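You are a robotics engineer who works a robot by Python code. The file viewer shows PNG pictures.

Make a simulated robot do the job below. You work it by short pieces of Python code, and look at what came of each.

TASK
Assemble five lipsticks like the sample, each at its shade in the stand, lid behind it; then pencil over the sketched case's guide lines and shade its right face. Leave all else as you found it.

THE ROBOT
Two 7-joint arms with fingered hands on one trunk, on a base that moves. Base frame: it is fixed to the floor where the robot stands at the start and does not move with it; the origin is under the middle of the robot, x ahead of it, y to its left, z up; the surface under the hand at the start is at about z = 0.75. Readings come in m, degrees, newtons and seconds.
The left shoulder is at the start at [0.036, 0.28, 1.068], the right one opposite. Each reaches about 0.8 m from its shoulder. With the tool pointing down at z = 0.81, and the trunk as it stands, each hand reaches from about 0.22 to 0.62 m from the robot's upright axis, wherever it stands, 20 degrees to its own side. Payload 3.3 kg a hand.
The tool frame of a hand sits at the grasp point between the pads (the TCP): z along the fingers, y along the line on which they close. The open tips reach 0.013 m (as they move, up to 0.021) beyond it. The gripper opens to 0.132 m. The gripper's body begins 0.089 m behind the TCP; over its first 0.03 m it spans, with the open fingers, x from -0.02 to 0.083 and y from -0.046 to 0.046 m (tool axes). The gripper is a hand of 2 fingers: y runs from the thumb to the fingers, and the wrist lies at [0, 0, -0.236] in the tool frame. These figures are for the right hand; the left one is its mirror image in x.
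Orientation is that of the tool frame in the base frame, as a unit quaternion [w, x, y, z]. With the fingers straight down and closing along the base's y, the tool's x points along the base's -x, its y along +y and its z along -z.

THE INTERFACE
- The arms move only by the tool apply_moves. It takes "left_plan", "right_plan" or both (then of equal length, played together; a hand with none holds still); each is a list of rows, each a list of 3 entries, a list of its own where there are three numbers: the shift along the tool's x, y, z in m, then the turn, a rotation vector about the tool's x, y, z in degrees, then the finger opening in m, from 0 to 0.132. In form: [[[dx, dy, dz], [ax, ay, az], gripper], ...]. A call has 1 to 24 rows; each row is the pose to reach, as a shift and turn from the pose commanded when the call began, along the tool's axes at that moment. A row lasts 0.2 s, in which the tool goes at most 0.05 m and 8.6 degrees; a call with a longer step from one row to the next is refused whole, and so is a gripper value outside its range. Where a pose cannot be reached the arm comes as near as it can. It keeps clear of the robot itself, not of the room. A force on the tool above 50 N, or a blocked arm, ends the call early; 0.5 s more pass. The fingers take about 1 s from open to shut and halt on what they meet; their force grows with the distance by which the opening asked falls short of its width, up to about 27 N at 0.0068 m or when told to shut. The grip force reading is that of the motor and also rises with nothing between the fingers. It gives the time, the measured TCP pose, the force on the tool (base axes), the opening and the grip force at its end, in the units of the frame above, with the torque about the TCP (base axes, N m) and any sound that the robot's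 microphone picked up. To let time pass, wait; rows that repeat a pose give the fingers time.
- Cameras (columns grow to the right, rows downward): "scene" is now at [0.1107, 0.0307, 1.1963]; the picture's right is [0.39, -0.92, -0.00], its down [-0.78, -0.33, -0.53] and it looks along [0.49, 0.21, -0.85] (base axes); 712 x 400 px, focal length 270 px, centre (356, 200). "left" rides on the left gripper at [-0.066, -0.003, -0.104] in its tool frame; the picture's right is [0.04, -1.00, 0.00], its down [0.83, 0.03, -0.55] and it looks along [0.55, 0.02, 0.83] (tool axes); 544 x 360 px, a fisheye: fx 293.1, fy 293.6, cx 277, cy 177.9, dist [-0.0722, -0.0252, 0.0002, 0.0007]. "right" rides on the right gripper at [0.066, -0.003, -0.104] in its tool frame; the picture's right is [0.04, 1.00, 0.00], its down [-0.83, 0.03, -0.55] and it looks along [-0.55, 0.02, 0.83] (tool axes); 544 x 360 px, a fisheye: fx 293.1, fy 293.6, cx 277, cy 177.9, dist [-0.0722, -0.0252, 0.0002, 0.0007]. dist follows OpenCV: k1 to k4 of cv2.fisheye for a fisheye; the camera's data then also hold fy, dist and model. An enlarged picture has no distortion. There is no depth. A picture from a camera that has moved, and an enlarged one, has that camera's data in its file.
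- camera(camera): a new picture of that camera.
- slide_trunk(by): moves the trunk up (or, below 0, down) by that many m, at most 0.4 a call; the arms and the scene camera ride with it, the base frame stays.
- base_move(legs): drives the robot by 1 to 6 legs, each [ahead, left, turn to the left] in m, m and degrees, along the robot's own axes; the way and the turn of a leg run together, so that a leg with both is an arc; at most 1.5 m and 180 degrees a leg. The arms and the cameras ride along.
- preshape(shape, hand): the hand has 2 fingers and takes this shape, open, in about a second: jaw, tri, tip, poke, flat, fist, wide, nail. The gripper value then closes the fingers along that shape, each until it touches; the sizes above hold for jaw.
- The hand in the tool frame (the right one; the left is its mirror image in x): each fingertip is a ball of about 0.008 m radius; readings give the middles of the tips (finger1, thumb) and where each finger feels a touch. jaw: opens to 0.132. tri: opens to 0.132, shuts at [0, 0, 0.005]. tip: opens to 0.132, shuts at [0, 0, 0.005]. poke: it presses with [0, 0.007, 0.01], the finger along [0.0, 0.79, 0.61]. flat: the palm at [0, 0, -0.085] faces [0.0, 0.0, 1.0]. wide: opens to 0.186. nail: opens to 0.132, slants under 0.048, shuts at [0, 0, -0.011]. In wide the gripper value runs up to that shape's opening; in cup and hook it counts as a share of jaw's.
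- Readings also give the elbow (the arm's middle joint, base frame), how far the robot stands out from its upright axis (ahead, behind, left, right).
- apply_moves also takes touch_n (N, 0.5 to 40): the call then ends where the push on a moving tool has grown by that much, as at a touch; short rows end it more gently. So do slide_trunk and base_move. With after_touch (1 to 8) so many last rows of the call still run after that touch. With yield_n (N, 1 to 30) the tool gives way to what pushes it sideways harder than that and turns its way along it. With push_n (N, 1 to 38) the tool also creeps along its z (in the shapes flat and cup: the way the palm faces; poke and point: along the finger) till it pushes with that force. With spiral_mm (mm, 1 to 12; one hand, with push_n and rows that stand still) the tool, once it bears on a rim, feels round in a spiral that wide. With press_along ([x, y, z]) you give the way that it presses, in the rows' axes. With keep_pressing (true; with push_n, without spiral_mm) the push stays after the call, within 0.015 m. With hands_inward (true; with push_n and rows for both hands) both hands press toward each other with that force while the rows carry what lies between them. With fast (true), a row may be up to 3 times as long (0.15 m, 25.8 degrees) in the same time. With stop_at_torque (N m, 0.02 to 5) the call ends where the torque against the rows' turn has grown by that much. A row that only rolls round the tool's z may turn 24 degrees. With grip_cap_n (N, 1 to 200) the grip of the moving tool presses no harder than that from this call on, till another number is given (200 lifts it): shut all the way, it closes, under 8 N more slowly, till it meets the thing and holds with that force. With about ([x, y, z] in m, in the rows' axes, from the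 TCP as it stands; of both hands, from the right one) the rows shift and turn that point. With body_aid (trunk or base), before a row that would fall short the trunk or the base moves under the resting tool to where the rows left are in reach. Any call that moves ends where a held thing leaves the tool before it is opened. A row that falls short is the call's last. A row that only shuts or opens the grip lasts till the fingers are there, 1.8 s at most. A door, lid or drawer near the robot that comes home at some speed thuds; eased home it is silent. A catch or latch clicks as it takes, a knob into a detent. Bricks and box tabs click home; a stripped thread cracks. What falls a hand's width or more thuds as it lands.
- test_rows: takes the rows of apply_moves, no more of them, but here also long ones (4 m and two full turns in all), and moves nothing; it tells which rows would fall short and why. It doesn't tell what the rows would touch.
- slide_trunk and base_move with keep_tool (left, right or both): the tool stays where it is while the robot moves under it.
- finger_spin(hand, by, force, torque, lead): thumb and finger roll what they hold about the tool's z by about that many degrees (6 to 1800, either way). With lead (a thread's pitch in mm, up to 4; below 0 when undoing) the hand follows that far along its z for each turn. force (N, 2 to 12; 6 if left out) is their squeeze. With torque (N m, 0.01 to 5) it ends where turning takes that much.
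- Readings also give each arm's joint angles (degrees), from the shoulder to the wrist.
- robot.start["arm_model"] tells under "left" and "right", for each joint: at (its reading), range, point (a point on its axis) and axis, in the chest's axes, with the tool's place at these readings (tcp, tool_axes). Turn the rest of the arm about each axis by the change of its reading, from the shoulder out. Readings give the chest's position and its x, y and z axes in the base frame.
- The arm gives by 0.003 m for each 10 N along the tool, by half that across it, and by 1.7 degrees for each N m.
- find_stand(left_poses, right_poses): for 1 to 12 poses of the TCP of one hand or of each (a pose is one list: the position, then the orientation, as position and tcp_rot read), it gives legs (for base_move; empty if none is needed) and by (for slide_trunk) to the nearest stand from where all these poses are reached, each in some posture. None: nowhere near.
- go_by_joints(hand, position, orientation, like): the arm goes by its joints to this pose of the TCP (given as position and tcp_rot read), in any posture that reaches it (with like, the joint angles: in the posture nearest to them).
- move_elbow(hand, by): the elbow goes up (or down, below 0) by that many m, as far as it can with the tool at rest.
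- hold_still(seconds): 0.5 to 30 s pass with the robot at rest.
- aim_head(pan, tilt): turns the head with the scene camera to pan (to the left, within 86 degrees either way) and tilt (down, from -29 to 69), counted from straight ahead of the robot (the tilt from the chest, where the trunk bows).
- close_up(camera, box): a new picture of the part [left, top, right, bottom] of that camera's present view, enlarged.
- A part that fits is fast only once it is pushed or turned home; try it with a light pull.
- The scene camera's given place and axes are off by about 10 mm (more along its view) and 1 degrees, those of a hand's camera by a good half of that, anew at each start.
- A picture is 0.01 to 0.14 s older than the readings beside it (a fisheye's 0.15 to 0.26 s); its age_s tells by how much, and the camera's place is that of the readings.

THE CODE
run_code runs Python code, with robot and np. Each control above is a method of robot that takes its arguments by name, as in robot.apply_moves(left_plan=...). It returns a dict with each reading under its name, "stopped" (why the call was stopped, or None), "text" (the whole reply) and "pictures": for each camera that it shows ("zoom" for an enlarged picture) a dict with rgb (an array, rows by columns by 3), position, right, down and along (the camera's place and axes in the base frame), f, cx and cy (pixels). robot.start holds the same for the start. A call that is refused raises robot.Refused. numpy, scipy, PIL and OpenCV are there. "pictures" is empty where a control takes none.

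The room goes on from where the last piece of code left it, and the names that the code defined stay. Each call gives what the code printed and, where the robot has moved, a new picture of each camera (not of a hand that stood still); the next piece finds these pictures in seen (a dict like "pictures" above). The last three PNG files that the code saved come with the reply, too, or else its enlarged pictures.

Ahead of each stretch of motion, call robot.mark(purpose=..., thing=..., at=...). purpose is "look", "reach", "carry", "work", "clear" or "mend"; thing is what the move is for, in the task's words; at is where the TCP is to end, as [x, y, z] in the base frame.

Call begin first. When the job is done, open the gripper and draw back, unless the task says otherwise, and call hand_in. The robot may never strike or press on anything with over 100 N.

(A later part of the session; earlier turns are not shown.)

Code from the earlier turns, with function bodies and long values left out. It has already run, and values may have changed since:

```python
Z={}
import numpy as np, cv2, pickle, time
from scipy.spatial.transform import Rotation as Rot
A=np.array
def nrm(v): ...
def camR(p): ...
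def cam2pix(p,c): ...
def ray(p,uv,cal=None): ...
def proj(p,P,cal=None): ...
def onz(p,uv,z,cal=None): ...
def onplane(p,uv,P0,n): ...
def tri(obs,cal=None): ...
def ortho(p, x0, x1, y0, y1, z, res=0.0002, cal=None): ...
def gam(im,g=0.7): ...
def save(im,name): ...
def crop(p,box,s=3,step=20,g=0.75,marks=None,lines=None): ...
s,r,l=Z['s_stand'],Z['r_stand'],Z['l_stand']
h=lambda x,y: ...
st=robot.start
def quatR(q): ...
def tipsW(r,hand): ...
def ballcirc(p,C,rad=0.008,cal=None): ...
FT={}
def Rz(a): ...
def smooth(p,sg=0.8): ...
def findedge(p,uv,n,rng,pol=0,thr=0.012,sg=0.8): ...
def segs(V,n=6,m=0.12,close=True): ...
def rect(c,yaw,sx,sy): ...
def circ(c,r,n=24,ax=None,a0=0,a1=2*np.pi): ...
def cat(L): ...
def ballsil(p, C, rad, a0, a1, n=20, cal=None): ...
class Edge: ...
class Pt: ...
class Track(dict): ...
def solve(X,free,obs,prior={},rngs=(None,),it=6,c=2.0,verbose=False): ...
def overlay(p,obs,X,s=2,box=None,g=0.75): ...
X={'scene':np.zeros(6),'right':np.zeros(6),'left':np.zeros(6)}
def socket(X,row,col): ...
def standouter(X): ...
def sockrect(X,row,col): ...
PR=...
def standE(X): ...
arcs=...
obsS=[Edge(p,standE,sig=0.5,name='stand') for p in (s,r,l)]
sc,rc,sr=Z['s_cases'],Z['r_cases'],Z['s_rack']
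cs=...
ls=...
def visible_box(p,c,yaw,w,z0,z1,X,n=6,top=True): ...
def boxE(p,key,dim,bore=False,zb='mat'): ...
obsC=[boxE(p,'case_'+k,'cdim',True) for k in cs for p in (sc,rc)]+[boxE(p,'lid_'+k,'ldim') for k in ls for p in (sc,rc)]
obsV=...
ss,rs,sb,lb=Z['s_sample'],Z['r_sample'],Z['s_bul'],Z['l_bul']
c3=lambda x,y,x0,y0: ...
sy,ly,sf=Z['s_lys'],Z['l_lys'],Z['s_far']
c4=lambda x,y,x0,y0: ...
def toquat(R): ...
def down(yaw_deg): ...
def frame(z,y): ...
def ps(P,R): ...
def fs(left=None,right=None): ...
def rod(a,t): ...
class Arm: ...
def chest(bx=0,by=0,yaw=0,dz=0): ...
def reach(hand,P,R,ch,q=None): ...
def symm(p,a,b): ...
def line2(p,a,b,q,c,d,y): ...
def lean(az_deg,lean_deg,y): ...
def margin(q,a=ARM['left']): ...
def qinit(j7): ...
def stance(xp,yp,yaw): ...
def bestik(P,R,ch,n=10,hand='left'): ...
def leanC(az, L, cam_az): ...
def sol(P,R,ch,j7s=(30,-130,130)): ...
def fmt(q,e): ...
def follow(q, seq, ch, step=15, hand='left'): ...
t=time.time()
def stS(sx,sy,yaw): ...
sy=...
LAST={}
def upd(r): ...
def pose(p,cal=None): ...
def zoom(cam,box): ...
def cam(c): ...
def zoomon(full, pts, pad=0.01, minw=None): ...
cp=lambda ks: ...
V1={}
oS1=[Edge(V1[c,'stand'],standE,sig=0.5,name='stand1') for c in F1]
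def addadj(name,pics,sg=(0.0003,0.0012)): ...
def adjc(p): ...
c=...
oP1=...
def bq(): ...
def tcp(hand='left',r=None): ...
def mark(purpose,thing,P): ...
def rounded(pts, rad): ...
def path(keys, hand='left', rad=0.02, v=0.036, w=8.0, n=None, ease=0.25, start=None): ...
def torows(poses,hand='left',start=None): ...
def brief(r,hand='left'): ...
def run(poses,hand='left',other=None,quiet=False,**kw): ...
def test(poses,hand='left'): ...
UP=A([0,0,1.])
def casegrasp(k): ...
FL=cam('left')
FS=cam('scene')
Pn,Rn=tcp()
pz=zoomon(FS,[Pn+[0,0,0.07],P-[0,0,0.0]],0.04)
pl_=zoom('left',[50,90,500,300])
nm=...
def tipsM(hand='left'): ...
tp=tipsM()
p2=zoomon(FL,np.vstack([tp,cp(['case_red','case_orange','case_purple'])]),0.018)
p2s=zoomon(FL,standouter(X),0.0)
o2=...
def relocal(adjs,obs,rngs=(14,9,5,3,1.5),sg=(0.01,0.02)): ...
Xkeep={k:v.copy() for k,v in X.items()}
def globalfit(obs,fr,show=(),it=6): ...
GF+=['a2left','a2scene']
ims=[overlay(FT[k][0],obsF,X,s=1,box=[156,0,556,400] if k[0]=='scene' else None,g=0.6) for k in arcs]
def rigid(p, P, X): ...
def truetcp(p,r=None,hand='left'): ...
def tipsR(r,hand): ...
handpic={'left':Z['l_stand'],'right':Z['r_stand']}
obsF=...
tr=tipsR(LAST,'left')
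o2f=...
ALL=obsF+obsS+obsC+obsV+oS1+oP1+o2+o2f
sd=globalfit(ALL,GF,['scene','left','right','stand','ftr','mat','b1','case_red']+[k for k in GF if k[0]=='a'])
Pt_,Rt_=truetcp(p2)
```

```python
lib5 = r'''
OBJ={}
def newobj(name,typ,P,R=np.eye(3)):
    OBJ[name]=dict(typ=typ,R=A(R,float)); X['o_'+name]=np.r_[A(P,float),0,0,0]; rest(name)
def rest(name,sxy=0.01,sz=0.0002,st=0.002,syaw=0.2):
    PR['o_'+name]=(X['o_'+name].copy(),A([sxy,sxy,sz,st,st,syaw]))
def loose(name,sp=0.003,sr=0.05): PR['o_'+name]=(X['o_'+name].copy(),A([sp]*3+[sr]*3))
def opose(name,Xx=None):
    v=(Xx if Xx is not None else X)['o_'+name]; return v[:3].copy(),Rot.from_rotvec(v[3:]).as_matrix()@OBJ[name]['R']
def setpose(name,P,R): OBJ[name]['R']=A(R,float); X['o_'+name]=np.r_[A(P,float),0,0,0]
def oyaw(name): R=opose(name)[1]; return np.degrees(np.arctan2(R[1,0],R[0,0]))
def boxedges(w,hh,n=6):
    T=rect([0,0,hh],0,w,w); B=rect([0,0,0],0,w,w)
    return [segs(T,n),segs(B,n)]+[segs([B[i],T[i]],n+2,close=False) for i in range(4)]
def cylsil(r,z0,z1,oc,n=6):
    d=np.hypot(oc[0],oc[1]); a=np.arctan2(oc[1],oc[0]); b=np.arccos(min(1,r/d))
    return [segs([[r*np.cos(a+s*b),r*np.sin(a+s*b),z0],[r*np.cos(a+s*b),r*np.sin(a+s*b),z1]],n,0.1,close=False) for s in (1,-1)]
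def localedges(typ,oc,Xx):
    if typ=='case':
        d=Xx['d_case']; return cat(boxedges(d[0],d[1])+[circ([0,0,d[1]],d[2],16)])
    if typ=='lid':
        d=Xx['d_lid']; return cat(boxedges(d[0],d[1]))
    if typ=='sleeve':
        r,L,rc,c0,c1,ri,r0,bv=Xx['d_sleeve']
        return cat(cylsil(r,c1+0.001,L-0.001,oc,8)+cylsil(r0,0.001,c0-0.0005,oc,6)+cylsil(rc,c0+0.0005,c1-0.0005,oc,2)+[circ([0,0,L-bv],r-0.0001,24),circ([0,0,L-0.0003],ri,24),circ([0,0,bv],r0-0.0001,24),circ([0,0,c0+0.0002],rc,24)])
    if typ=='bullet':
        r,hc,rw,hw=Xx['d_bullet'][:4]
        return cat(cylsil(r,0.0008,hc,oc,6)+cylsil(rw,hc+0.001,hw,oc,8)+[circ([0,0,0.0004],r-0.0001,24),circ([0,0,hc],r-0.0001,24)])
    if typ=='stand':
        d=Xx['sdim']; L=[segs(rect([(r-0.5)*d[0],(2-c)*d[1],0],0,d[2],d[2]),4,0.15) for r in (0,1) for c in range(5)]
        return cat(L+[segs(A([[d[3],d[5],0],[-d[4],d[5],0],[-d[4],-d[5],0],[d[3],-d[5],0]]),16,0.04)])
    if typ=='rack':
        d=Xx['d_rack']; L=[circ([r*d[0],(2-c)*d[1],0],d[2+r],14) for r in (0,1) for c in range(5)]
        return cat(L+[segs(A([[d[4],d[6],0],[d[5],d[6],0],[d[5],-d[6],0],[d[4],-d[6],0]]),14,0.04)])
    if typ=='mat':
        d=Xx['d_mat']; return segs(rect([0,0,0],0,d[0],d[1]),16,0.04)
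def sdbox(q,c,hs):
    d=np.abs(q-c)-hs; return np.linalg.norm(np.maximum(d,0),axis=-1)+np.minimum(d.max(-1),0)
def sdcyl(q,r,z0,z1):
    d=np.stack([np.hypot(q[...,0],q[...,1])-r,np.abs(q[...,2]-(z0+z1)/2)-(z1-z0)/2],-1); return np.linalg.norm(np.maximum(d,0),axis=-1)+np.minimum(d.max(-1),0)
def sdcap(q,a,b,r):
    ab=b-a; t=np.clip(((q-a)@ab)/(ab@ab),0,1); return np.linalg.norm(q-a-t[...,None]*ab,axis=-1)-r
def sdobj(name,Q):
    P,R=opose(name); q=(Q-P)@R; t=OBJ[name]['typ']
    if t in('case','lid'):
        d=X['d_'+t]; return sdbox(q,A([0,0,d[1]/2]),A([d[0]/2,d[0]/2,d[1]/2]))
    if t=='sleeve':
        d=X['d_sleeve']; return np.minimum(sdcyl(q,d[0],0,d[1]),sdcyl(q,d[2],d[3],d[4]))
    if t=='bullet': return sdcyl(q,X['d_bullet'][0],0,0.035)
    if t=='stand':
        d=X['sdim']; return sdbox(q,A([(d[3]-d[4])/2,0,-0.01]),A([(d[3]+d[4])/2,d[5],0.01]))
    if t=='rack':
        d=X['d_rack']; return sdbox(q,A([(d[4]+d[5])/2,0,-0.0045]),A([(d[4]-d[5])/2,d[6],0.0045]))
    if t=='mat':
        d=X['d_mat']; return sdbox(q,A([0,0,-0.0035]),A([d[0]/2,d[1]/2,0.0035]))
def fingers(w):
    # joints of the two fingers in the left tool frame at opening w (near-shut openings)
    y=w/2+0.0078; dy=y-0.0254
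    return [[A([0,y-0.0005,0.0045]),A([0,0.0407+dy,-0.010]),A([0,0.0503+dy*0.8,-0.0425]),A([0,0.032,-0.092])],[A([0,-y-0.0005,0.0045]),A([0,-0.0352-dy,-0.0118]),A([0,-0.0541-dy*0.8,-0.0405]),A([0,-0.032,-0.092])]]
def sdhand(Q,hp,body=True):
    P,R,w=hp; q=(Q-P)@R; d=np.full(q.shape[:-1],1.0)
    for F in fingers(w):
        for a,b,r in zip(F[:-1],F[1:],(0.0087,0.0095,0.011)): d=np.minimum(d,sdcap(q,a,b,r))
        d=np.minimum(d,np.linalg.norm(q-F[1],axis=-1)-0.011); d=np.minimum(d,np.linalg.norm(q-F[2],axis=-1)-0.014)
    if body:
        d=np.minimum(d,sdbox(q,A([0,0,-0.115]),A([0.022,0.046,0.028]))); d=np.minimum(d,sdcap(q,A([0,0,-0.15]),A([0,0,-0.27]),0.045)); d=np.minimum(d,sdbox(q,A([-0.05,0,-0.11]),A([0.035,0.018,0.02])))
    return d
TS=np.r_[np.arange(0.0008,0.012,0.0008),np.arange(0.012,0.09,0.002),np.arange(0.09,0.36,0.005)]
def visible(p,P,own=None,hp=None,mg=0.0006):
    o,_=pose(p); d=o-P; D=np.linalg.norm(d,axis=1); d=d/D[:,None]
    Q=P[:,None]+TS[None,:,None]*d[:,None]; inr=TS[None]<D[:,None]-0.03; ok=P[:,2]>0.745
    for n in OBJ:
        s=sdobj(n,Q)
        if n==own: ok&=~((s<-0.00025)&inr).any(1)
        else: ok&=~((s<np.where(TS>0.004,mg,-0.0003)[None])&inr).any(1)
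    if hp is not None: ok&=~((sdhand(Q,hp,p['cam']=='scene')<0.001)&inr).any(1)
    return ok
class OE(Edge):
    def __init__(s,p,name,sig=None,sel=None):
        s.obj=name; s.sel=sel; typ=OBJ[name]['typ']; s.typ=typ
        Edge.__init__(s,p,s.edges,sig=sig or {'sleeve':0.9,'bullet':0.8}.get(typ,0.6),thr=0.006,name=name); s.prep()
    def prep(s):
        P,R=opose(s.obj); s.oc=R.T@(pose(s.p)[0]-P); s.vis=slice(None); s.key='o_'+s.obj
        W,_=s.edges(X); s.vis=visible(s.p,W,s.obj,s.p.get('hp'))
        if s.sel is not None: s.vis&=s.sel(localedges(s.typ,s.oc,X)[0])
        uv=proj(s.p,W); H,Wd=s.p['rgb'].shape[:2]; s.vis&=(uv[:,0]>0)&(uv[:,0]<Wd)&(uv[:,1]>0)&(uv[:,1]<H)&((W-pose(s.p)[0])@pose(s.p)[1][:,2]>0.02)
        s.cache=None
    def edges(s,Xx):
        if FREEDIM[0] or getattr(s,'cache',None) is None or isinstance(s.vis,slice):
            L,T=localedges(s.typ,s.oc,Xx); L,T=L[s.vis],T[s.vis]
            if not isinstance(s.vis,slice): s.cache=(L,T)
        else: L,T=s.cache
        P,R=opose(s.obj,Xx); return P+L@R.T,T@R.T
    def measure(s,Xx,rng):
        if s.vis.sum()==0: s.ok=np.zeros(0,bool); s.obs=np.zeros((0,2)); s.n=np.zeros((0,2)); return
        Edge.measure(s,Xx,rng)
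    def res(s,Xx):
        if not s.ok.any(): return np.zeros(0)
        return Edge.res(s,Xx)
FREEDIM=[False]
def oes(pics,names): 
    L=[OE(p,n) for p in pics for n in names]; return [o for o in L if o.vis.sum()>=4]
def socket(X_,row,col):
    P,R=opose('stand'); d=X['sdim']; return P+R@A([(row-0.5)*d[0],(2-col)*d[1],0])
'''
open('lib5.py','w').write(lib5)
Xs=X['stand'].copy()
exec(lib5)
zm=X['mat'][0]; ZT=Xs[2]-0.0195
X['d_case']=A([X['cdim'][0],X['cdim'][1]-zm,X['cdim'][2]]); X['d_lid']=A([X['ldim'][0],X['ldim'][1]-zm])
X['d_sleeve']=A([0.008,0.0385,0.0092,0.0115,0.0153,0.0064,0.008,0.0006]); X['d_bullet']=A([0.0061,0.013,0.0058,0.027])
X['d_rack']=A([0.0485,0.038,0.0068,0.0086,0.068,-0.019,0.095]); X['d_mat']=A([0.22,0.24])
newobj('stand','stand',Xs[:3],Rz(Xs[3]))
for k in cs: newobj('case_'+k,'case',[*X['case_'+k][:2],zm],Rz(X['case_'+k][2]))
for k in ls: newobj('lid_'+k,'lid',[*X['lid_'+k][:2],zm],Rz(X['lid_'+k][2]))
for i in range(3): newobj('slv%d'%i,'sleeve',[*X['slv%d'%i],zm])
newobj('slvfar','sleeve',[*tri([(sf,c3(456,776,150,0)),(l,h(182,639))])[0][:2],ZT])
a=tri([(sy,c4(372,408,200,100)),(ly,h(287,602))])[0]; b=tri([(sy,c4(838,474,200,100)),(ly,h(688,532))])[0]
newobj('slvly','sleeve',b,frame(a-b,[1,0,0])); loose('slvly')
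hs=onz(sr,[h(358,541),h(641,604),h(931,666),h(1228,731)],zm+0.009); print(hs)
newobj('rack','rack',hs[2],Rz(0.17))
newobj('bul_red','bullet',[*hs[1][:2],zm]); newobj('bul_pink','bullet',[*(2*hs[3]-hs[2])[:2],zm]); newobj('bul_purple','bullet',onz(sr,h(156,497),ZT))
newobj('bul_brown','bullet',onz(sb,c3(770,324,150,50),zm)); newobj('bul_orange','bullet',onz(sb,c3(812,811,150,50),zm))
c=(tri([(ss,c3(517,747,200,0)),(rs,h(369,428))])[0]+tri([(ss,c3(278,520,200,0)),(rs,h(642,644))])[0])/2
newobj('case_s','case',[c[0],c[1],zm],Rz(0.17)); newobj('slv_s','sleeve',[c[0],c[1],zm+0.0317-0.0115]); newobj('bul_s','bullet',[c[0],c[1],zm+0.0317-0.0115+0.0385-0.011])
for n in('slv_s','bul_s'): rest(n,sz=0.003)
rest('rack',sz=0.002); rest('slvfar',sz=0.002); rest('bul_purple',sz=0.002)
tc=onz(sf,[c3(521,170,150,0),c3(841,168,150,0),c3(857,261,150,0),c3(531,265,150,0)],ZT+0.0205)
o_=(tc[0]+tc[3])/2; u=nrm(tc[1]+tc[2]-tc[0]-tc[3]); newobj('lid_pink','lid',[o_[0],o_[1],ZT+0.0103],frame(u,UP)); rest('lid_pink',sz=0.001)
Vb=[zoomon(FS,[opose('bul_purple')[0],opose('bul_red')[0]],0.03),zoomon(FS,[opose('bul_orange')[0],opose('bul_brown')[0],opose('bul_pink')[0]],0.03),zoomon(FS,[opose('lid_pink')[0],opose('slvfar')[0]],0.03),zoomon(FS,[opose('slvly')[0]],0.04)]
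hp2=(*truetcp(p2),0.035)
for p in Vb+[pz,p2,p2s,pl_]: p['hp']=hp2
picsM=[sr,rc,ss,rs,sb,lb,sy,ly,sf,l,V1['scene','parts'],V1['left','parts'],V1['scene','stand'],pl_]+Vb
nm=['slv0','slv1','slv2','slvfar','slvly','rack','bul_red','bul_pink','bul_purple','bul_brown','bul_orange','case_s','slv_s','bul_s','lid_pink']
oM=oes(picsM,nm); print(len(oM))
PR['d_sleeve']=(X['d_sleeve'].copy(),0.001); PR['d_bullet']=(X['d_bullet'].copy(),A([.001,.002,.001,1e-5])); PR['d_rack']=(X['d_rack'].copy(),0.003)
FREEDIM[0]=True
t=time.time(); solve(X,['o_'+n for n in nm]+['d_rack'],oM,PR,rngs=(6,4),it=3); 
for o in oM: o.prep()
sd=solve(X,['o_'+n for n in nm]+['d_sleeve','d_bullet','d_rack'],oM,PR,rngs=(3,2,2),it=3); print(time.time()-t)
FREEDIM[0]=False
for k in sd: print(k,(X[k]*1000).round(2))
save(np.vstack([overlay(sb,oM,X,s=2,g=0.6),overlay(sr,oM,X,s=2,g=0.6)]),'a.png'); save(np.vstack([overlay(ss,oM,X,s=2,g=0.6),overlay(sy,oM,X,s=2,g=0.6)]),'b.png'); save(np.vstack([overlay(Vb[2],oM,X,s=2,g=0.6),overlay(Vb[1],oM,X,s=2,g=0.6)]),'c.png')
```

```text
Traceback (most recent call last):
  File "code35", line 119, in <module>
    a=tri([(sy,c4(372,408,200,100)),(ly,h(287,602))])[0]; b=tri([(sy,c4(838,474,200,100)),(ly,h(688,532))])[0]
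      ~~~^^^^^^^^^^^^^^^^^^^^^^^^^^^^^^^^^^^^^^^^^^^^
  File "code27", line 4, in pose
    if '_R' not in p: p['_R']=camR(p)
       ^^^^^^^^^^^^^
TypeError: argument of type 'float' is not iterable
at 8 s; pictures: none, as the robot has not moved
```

```python
sy,ly,sf,l_=Z['s_lys'],Z['l_lys'],Z['s_far'],Z['l_stand']
a=tri([(sy,c4(372,408,200,100)),(ly,h(287,602))])[0]; b=tri([(sy,c4(838,474,200,100)),(ly,h(688,532))])[0]
newobj('slvly','sleeve',b,frame(a-b,[1,0,0])); loose('slvly')
hs=onz(sr,[h(358,541),h(641,604),h(931,666),h(1228,731)],zm+0.009); print(hs)
newobj('rack','rack',hs[2],Rz(0.17))
newobj('bul_red','bullet',[*hs[1][:2],zm]); newobj('bul_pink','bullet',[*(2*hs[3]-hs[2])[:2],zm]); newobj('bul_purple','bullet',onz(sr,h(156,497),ZT))
newobj('bul_brown','bullet',onz(sb,c3(770,324,150,50),zm)); newobj('bul_orange','bullet',onz(sb,c3(812,811,150,50),zm))
c=(tri([(ss,c3(517,747,200,0)),(rs,h(369,428))])[0]+tri([(ss,c3(278,520,200,0)),(rs,h(642,644))])[0])/2
newobj('case_s','case',[c[0],c[1],zm],Rz(0.17)); newobj('slv_s','sleeve',[c[0],c[1],zm+0.0317-0.0115]); newobj('bul_s','bullet',[c[0],c[1],zm+0.0317-0.0115+0.0385-0.011])
for n in('slv_s','bul_s'): rest(n,sz=0.003)
rest('rack',sz=0.002); rest('slvfar',sz=0.002); rest('bul_purple',sz=0.002)
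tc=onz(sf,[c3(521,170,150,0),c3(841,168,150,0),c3(857,261,150,0),c3(531,265,150,0)],ZT+0.0205)
o_=(tc[0]+tc[3])/2; u=nrm(tc[1]+tc[2]-tc[0]-tc[3]); newobj('lid_pink','lid',[o_[0],o_[1],ZT+0.0103],frame(u,UP)); rest('lid_pink',sz=0.001)
Vb=[zoomon(FS,[opose('bul_purple')[0],opose('bul_red')[0]],0.03),zoomon(FS,[opose('bul_orange')[0],opose('bul_brown')[0],opose('bul_pink')[0]],0.03),zoomon(FS,[opose('lid_pink')[0],opose('slvfar')[0]],0.03),zoomon(FS,[opose('slvly')[0]],0.04)]
hp2=(*truetcp(p2),0.035)
for p in Vb+[pz,p2,p2s,pl_]: p['hp']=hp2
picsM=[sr,rc,ss,rs,sb,lb,sy,ly,sf,l_,V1['scene','parts'],V1['left','parts'],V1['scene','stand'],pl_]+Vb
nm=['slv0','slv1','slv2','slvfar','slvly','rack','bul_red','bul_pink','bul_purple','bul_brown','bul_orange','case_s','slv_s','bul_s','lid_pink']
oM=oes(picsM,nm); print(len(oM))
PR['d_sleeve']=(X['d_sleeve'].copy(),0.001); PR['d_bullet']=(X['d_bullet'].copy(),A([.001,.002,.001,1e-5])); PR['d_rack']=(X['d_rack'].copy(),0.003)
FREEDIM[0]=True
t=time.time(); solve(X,['o_'+n for n in nm]+['d_rack'],oM,PR,rngs=(6,4),it=3); 
for o in oM: o.prep()
sd=solve(X,['o_'+n for n in nm]+['d_sleeve','d_bullet','d_rack'],oM,PR,rngs=(3,2,2),it=3); print(time.time()-t)
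FREEDIM[0]=False
for k in sd: print(k,(X[k]*1000).round(2))
save(np.vstack([overlay(sb,oM,X,s=2,g=0.6),overlay(sr,oM,X,s=2,g=0.6)]),'a.png'); save(np.vstack([overlay(ss,oM,X,s=2,g=0.6),overlay(sy,oM,X,s=2,g=0.6)]),'b.png'); save(np.vstack([overlay(Vb[2],oM,X,s=2,g=0.6),overlay(Vb[1],oM,X,s=2,g=0.6)]),'c.png')
```

```text
[[ 0.2319  0.0629  0.7663]
 [ 0.2382  0.0255  0.7663]
 [ 0.2449 -0.0119  0.7663]
 [ 0.2513 -0.0493  0.7663]]
82
30.318131685256958
o_slv0 [281.28  71.4  757.21   0.67   4.2  -76.78]
o_slv1 [ 287.87   33.93  757.02   -0.22    3.26 -339.09]
o_slv2 [294.34  -3.48 757.     1.37   3.02 172.27]
o_slvfar [560.26 125.85 749.73   1.9    3.39 535.81]
o_slvly [372.1  128.12 759.16  19.63 -71.79   0.67]
o_rack [244.98 -12.   766.01   2.02  -0.53   1.76]
o_bul_red [238.45  25.26 757.61  -0.38   0.07 -33.82]
o_bul_pink [257.97 -86.74 757.31   0.06  -0.02  39.16]
o_bul_purple [231.99  92.18 749.92   0.14   0.   -20.78]
o_bul_brown [ 289.05 -131.3   757.41    0.86   -0.42   70.32]
o_bul_orange [ 249.88 -139.17  757.28   -0.1    -0.75   16.68]
o_case_s [ 397.81 -103.15  757.61   -2.19   -2.23   -3.03]
o_slv_s [ 397.67 -103.21  777.6     0.63   -2.51   83.85]
o_bul_s [ 397.74 -103.12  804.97    0.     -0.     -0.  ]
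o_lid_pink [690.81 154.22 761.1   -1.96  -1.49 -25.89]
d_sleeve [ 8.02 38.82  9.16 11.42 15.32  6.36  7.9   0.4 ]
d_bullet [ 6.05 13.68  5.8  27.  ]
d_rack [ 50.06  38.     6.58   8.54  69.11 -19.01  95.  ]
at 8 s; pictures: a.png, b.png, c.png
```

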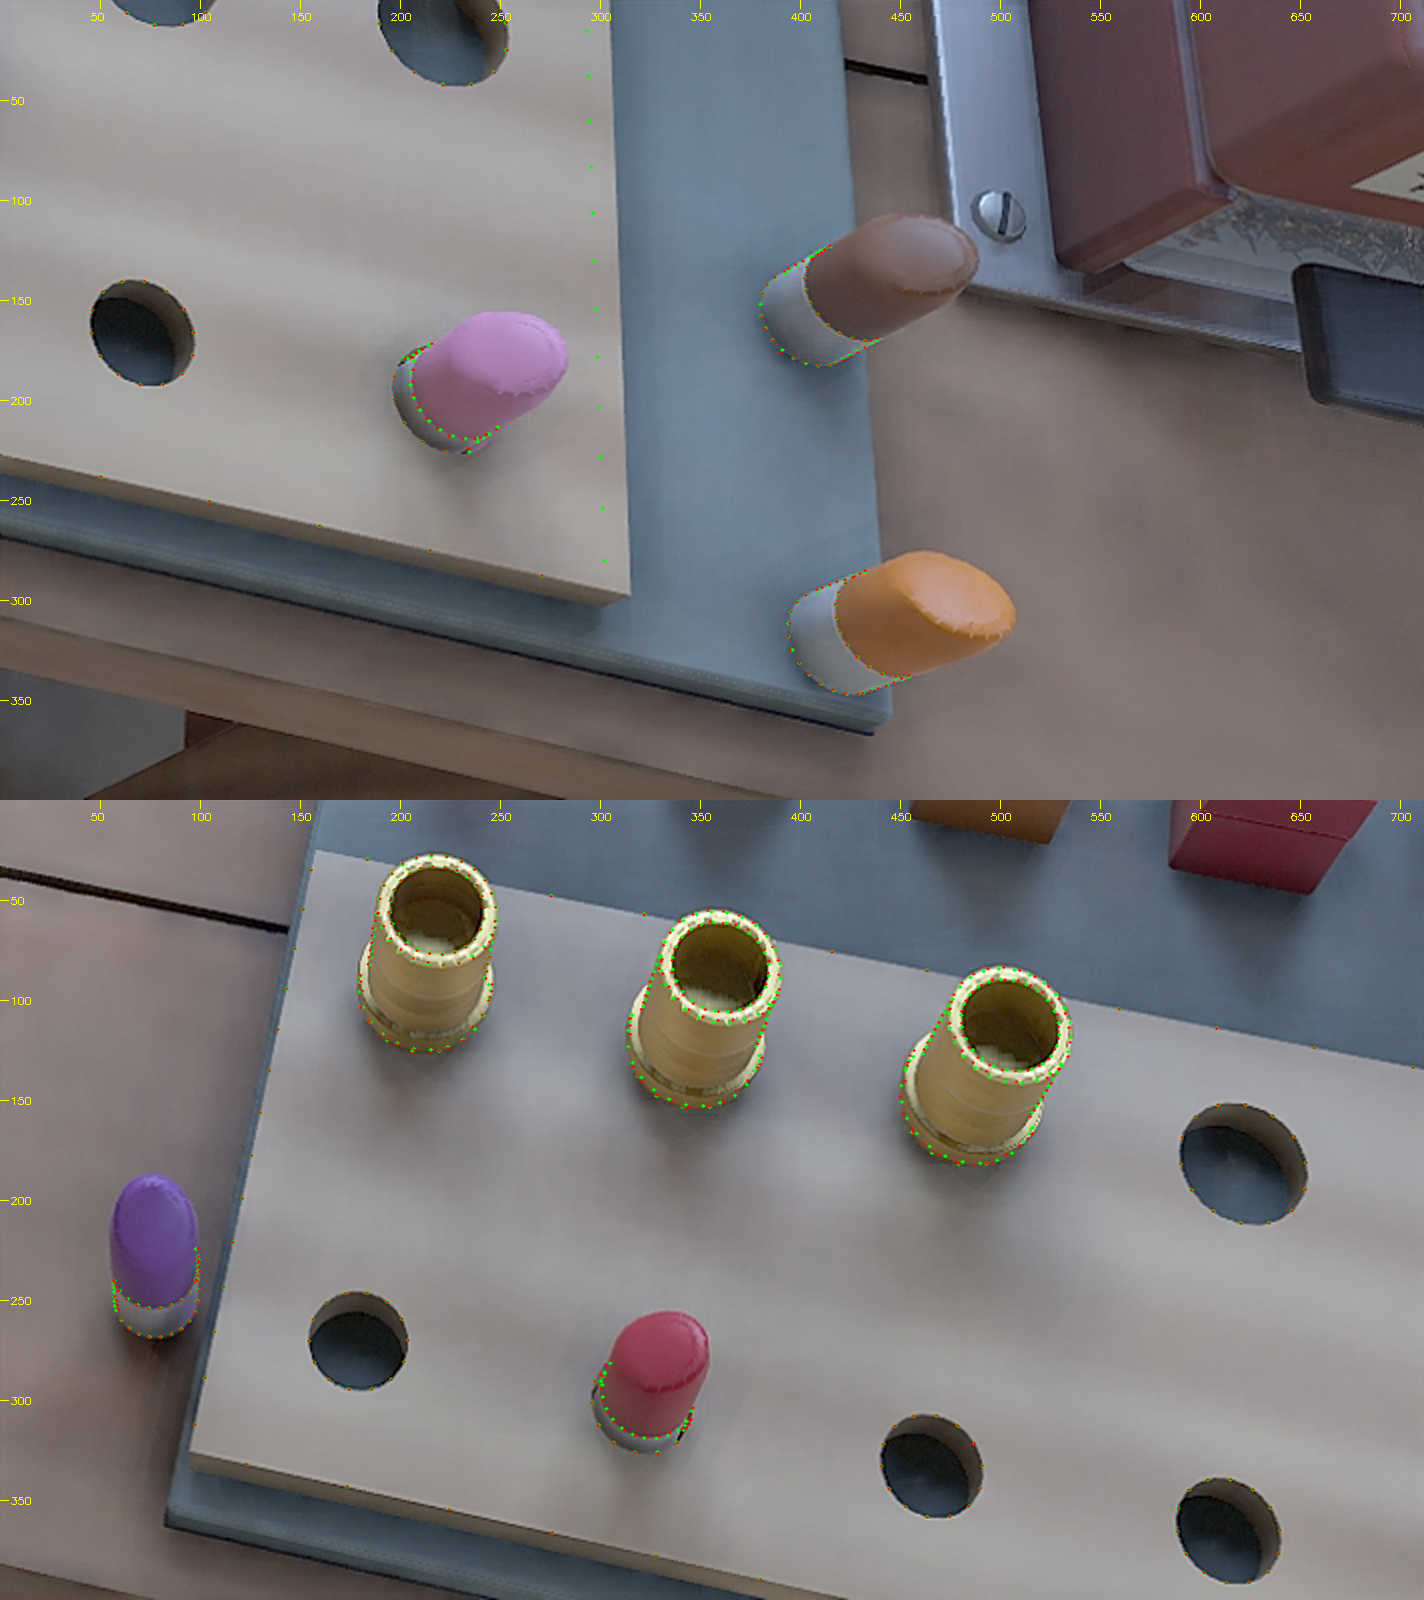

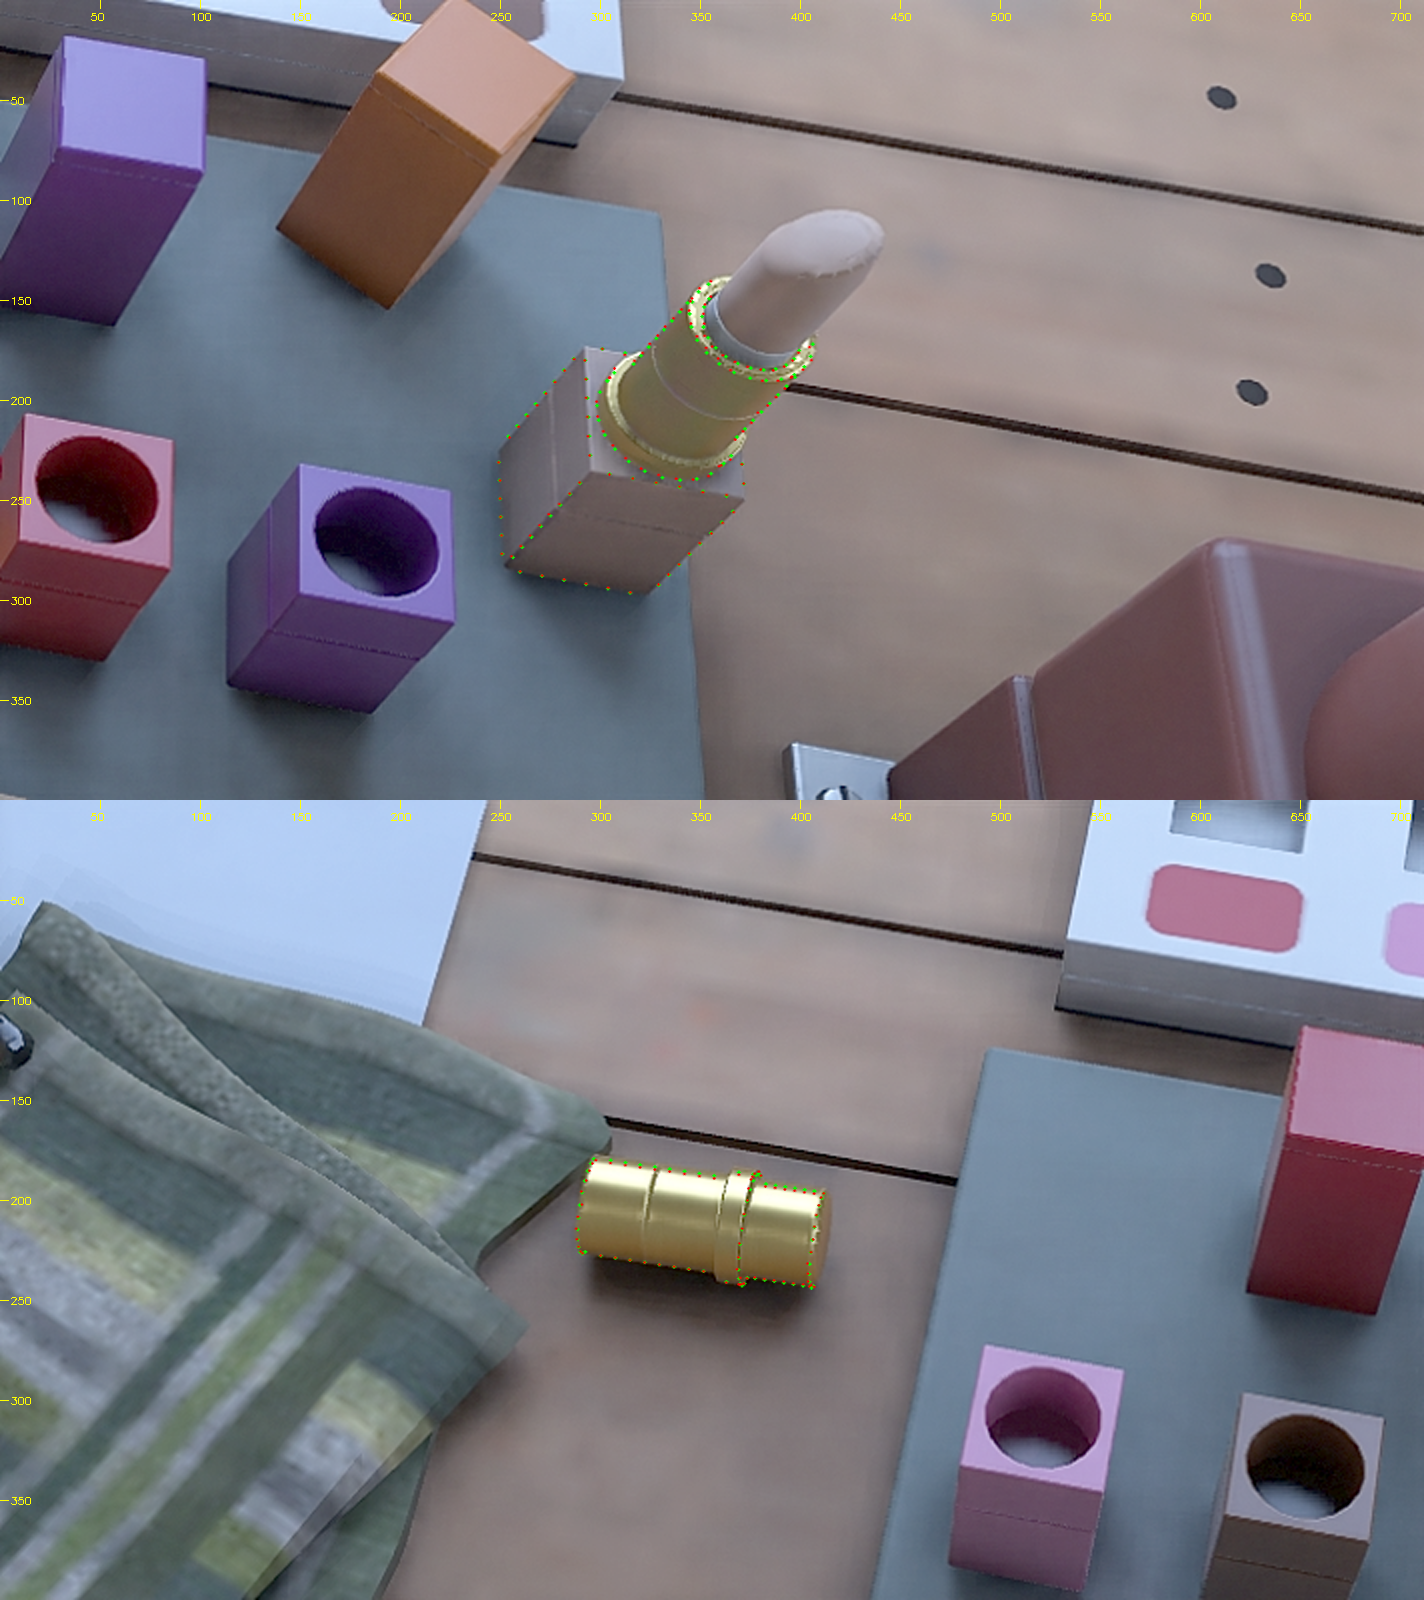

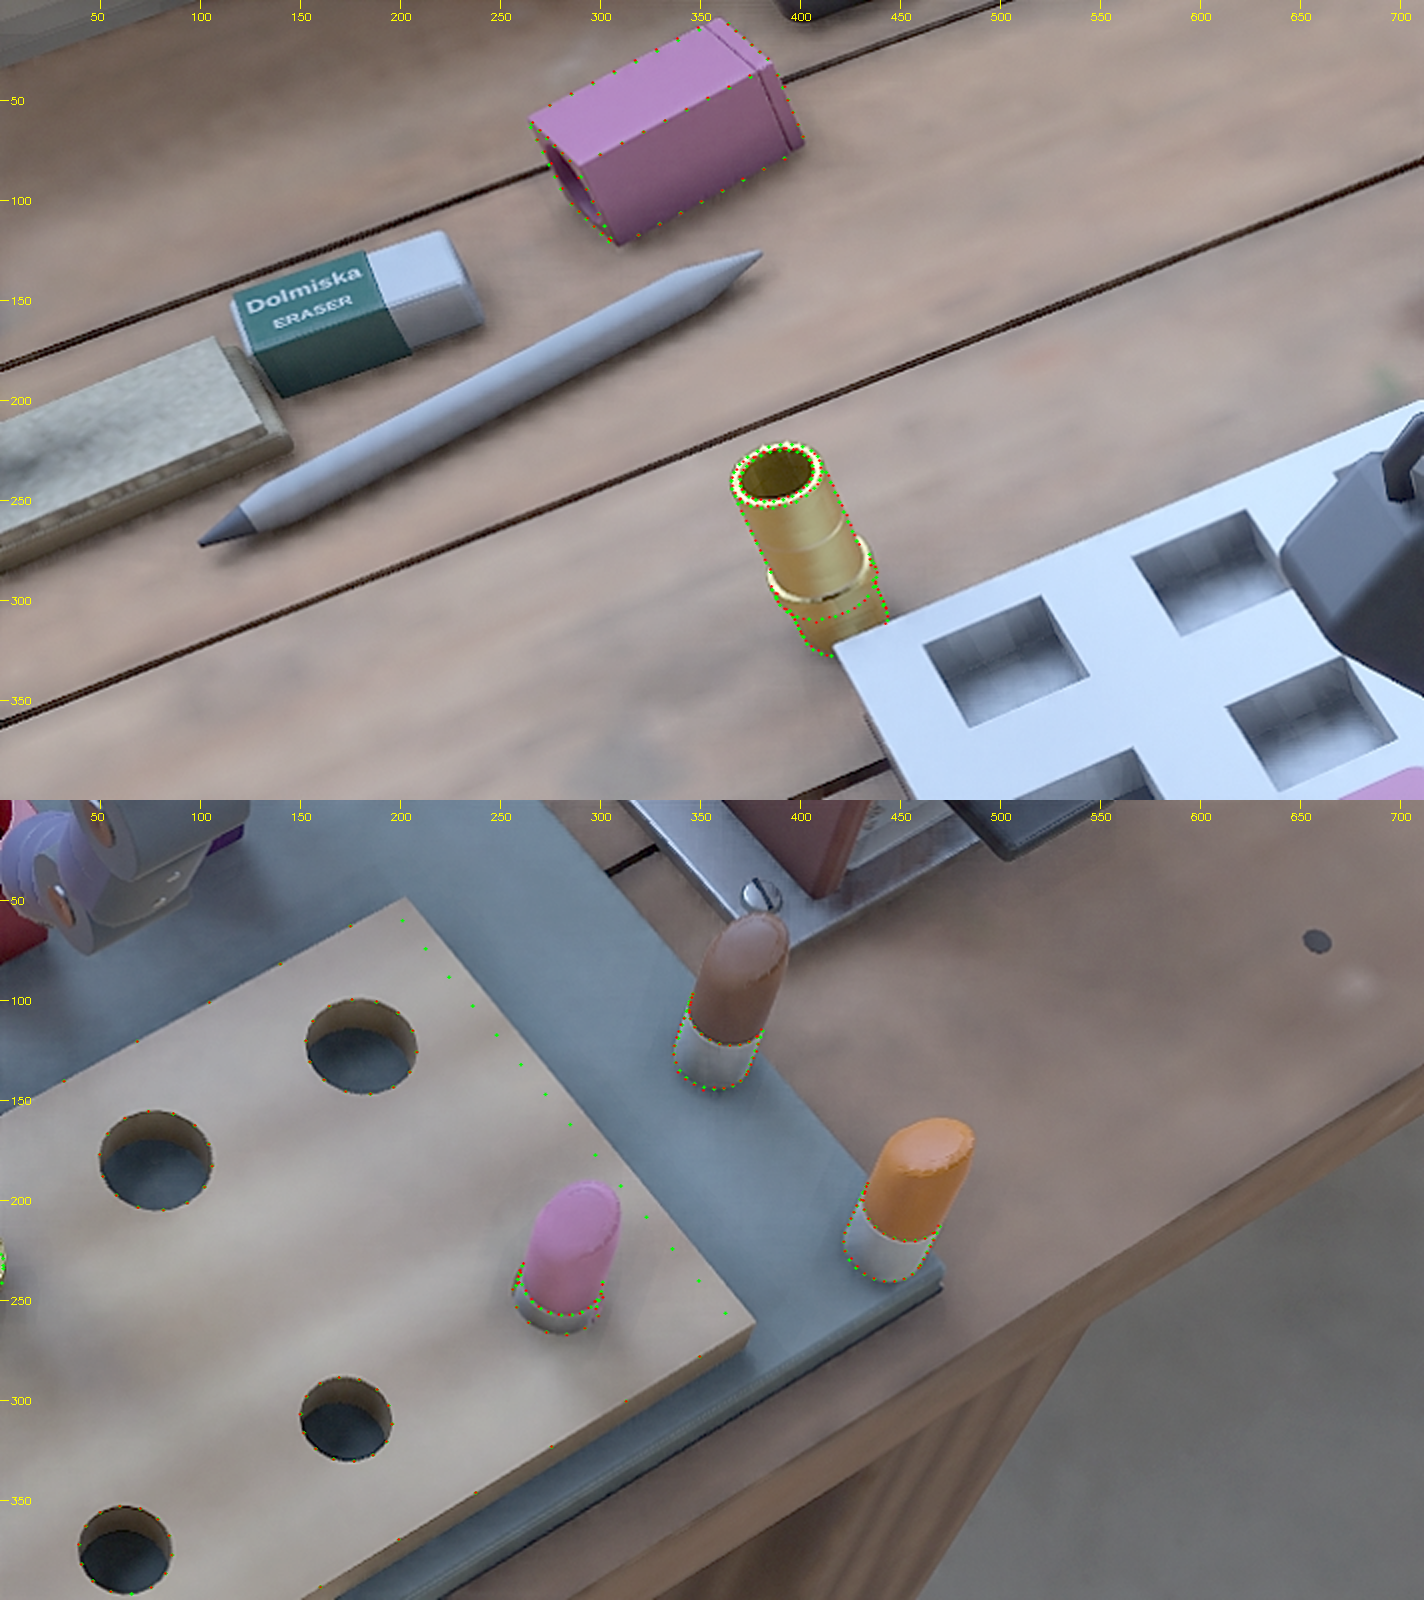

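```python
lib6 = r'''
_sdobj0=globals().get('_sdobj0',sdobj)
def sdobj(name,Q):
    if OBJ[name]['typ']=='bullet':
        P,R=opose(name); q=(Q-P)@R; d=X['d_bullet']; return np.minimum(sdcyl(q,d[0],0,d[1]),sdcyl(q,d[2]-0.0001,0,0.034))
    return _sdobj0(name,Q)
OFF={'t':np.zeros(3),'R':np.eye(3)}
def tcpread(hand='left'):
    Q,t=bq(); return Q@A(LAST[hand+'_position'])+t, Q@quatR(LAST[hand+'_tcp_rot'])
def tcp(hand='left',r=None):
    P,R=tcpread(hand)
    return (P+OFF['t'],OFF['R']@R) if hand=='left' else (P,R)
HELD={}
def hold(name):
    P,R=tcp(); Po,Ro=opose(name); HELD.clear(); HELD[name]=(R.T@(Po-P),R.T@Ro)
def carrypose(P=None,R=None):
    if P is None: P,R=tcp()
    for n,(t,Q) in HELD.items(): setpose(n,P+R@t,R@Q); loose(n,0.002,0.05)
def toolfor(name,Po,Ro):
    t,Q=HELD[name]; R=Ro@Q.T; return A(Po)-R@t,R
LK={'n':10,'log':[]}
def look(focus,free=(),pad=0.018,show=True,skip=(),rngs=(8,5,3,2),wide=None):
    LK['n']+=1; al,asn='al%d'%LK['n'],'as%d'%LK['n']
    FL=cam('left'); FS=cam('scene'); addadj(al,[FL],(0.002,0.006)); addadj(asn,[FS],(0.001,0.004))
    if 'as' in LK: X[asn]=X[LK['as']].copy()
    X[al][:3]=bq()[0].T@OFF['t']*0.7; LK['as']=asn
    focus=np.atleast_2d(focus); c=focus.mean(0)
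    wl=zoom('left',wide or [90,10,464,280]); wl['adj']=al
    tl=zoomon(FL,focus,pad); ts=zoomon(FS,focus,pad); ws=zoomon(FS,[[0.25,-0.1,0.77],[0.23,0.08,0.77],[0.53,0.13,0.77],[0.56,-0.09,0.77]],0.01)
    def sethp():
        P,R=truetcp(FL); carrypose(P,R)
        for p in (wl,tl,ts,ws): p['hp']=(P,R,LAST['left_gripper_width'])
    sethp(); stat=[n for n in OBJ if n not in free and n not in HELD and n not in skip]
    os_=oes([wl,ws],stat); solve(X,[al,asn],os_,PR,rngs=(8,4,2.5),it=3)
    sethp(); os_=oes([wl,ws,tl,ts],stat); solve(X,[al,asn],os_,PR,rngs=(3,2),it=3); sethp()
    fr=list(dict.fromkeys(list(free)+list(HELD))); of=[]
    if fr:
        fk=['o_'+n for n in fr]; of=oes([tl,ts],fr)
        for rg in rngs:
            for o in of: o.measure(X,rg*(1.6 if o.p is tl else 0.8)+0.5)
            solve(X,fk,of,PR,it=3)
            if rg==rngs[1]: of=oes([tl,ts],fr)
        sd=solve(X,fk+[al,asn],of+os_,PR,it=3)
    P,R=truetcp(FL); Pr,Rr=tcpread(); OFF['t']=P-Pr; OFF['R']=R@Rr.T
    for n in list(HELD): hold(n)
    LK.update(FL=FL,FS=FS,wl=wl,tl=tl,ts=ts,ws=ws,obs=os_+of)
    LK['log'].append((Pr,Rr,OFF['t'].copy(),list(LAST['left_joint angles'])))
    def q(L,p):
        r=np.concatenate([o.res(X)*o.sig for o in L if o.p is p]+[np.zeros(0)]); return '%d/%.2f'%(len(r),np.median(np.abs(r)) if len(r) else 0)
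    print('look: off mm',(OFF['t']*1000).round(2),'deg',np.degrees(Rot.from_matrix(OFF['R']).as_rotvec()).round(2),'fit',[q(os_,p) for p in (wl,ws,tl,ts)],'tcp',P)
    for n in fr:
        Po,Ro=opose(n); L=[o for o in of if o.obj==n]
        print('  ',n,(Po*1000).round(2),'axis deg',np.degrees(Ro[:2,2]).round(2),'yaw %.1f'%oyaw(n),'fit',q(L,tl),q(L,ts),'sd',(sd['o_'+n][:3]*1000).round(2),('in hand',(HELD[n][0]*1000).round(2)) if n in HELD else '')
    if show:
        a=overlay(tl,LK['obs'],X,s=1.5,g=0.7); b=overlay(ts,LK['obs'],X,s=2.04,box=[130,0,582,400],g=0.6)
        hh=min(a.shape[0],b.shape[0]); save(np.hstack([a[:hh],b[:hh]]),'look%d.png'%(LK['n']%3))
GC=A([0,-0.0005,0.0045])   # middle between the tips, tool frame
def toolat(C,R): return A(C)-R@GC
def grip(w,cap=None,**kw):
    P,R=tcp()
    if cap: kw['grip_cap_n']=cap
    return run([(P,R,w)],**kw)
'''
open('lib6.py','w').write(lib6); exec(lib6)
X['d_rack'][6]=0.098
Pt_,Rt_=truetcp(p2); Pr,Rr=tcpread(); OFF['t']=Pt_-Pr; OFF['R']=Rt_@Rr.T
def top(n): P,R=opose(n); t=OBJ[n]['typ']; return P+R[:,2]*{'case':X['d_case'][1],'lid':X['d_lid'][1],'sleeve':X['d_sleeve'][1],'bullet':0.036}[t]
look([top('case_red'),opose('case_red')[0]],free=['case_red'])
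R=down(oyaw('case_red')+90); G=toolat(top('case_red')-UP*0.0065,R); print(G)
mark('reach','red case',G)
r=run(path([(G+UP*0.012,R,0.028),(G,R,0.028)],v=0.008,rad=0.005))
```

```text
look: off mm [-0.34 -0.83 -1.09] deg [-0.03 -0.24 -0.12] fit ['808/0.36', '1223/0.24', '8/1.40', '474/0.29'] tcp [ 0.3565 -0.0322  0.8107]
   case_red [356.97 -31.02 757.63] axis deg [-0.1   0.11] yaw 9.5 fit 65/0.56 61/0.42 sd [0.03 0.03 0.06] 
[ 0.3564 -0.031   0.7873]
t 9.3 P [ 0.3557 -0.0303  0.7876] z [ 0.001  0.005 -1.   ] yaw 99.4 F [0.4, -0.3, -0.7] w 0.0286 gf 0.1 stopped: None ["left joints allow a turn about the tool's z of: [240.0, -120.0]"] []
at 9 s; pictures: scene, left, look2.png
```

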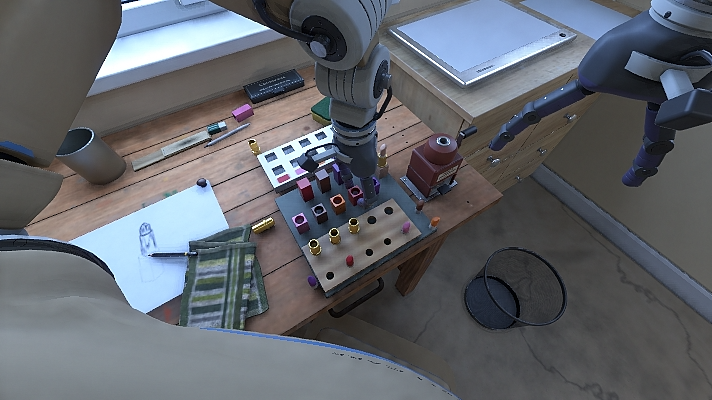

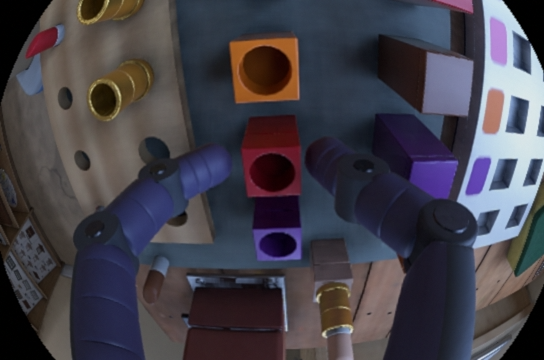

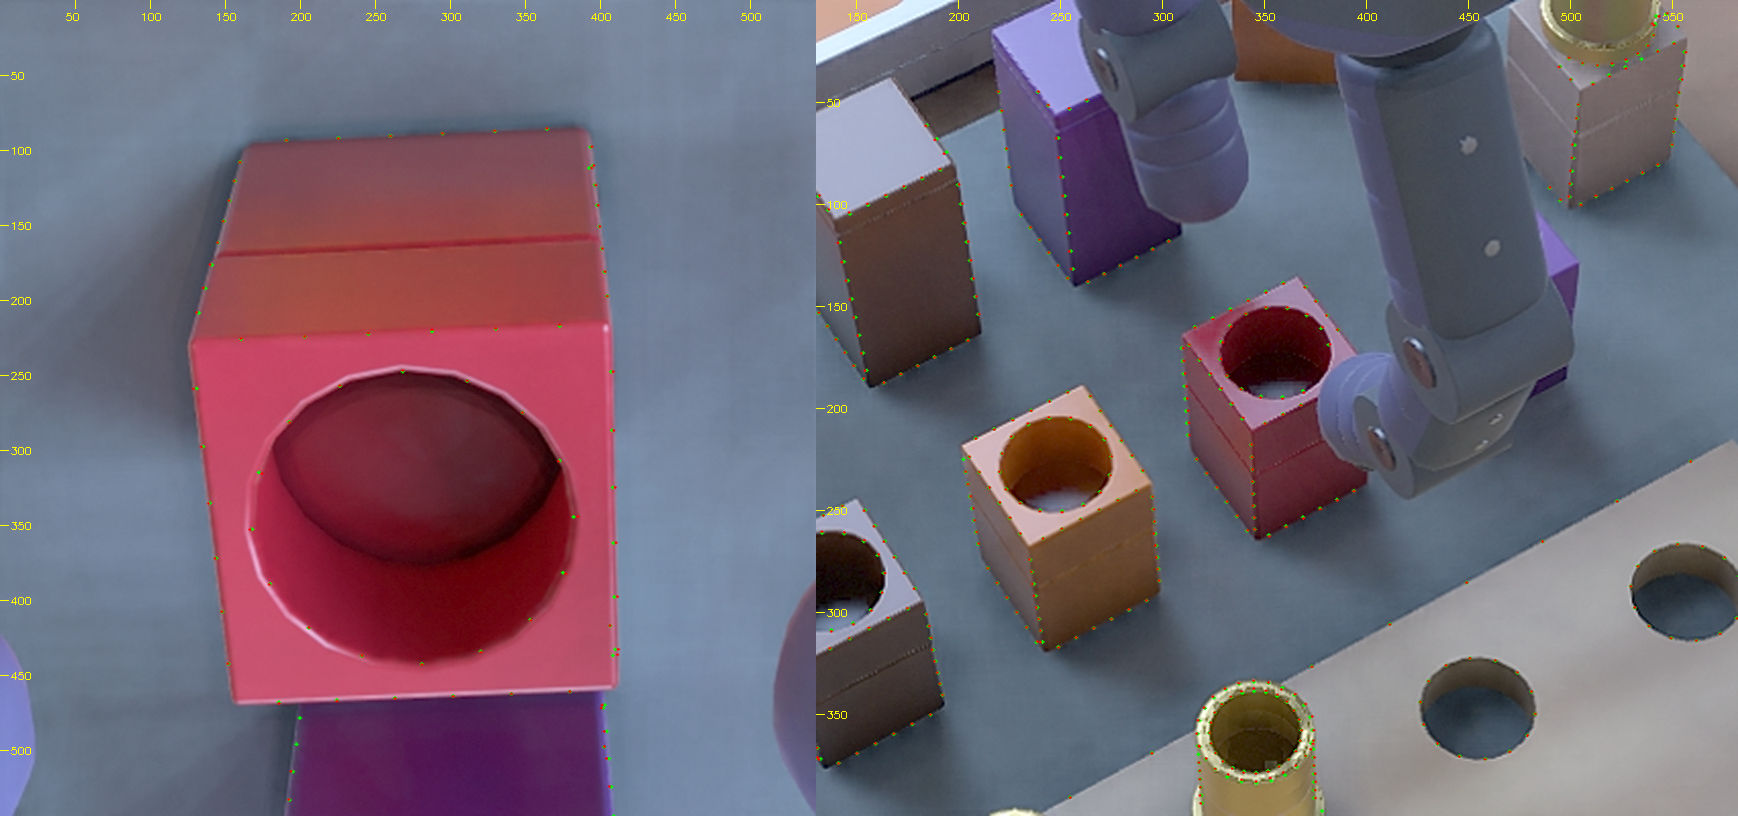

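```python
look([top('case_red'),opose('case_red')[0]],free=['case_red'],show=False)
print(G, LAST['left_fingertips'])
r=grip(0.0,cap=10); print(r['text'])
hold('case_red')
look([top('case_red'),opose('case_red')[0]],pad=0.025)
```

```text
look: off mm [-2.01  0.07 -1.83] deg [-0.06 -0.18 -0.15] fit ['705/0.41', '1201/0.24', '11/0.36', '425/0.28'] tcp [ 0.3541 -0.0294  0.7869]
   case_red [356.94 -31.07 757.5 ] axis deg [-0.16  0.28] yaw 9.8 fit 64/0.48 56/0.39 sd [0.03 0.03 0.05] 
[ 0.3564 -0.031   0.7873] [[-0.0003, 0.0219, 0.0053], [0.0, -0.0227, 0.005]]
t 10.4 P [ 0.3541 -0.0295  0.787 ] z [-0.     0.004 -1.   ] yaw 99.4 F [-0.5, 0.4, -0.1] w 0.0188 gf 10.0 stopped: None ["left joints allow a turn about the tool's z of: [240.0, -120.0]"] ['left_touch: [[0.0, 0.0111, 0.0039], [-0.0001, -0.0108, 0.0046]]']
time: 10.4
left_position: [0.3558, -0.0302, 0.7888]
left_tcp_rot: [-0.001, 0.762, -0.647, -0.003]
left_contact_force: [-0.5, 0.4, -0.1]
left_mean force: [0.22, 0.09, 0.14]
left_ft_torque: [0.03, -0.01, 0.02]
left_gripper_width: 0.0188
left_gripper_force: 10.0
left_shape: jaw
left_fingertips: [[0.0009, 0.0177, 0.0044], [-0.0003, -0.0161, 0.0039]]
left_touch: [[0.0, 0.0111, 0.0039], [-0.0001, -0.0108, 0.0046]]
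left_joint angles: [116.6, 15.8, -113.5, 110.2, -66.8, 14.4, 56.2]
left_elbow: [0.4415, 0.1411, 1.1663]
right_position: [0.2, -0.2357, 0.9577]
right_tcp_rot: [-0.001, 0.376, 0.927, 0.0]
right_contact_force: [0.7, -1.0, -0.6]
right_mean force: [0.0, -0.06, 0.08]
right_ft_torque: [-0.01, 0.02, 0.02]
right_gripper_width: 0.1319
right_gripper_force: 0.1
right_shape: jaw
right_fingertips: [[-0.0003, 0.0746, 0.0048], [-0.0002, -0.0739, 0.0053]]
right_joint angles: [134.1, 4.8, -104.9, 84.3, -83.8, 40.2, 76.4]
right_elbow: [-0.0121, -0.2716, 1.2491]
left joints allow a turn about the tool's z of: [240.0, -120.0]
trunk travel left (down, up): [-0.35, 0.411]
robot x, y, heading: [-0.0102, 0.1121, -44.0]
stands out: [0.442, 0.287, 0.396, 0.342]
chest position: [0.0043, 0.1021, 1.0669]
chest axes: [[0.7163, -0.6931, -0.0809], [0.6954, 0.7186, -0.0003], [0.0584, -0.056, 0.9967]]
head pan, tilt: [22.7, 57.5]
look: off mm [-2.03 -0.42 -1.69] deg [-0.09 -0.16 -0.14] fit ['679/0.40', '1195/0.23', '27/0.44', '428/0.27'] tcp [ 0.354  -0.03    0.7871]
   case_red [356.34 -31.64 757.73] axis deg [-0.54 -0.34] yaw 8.0 fit 35/1.10 41/0.40 sd [0.06 0.04 0.09] ('in hand', array([ 2.07, -2.01, 29.37]))
at 10 s; pictures: scene, left, look1.png
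```

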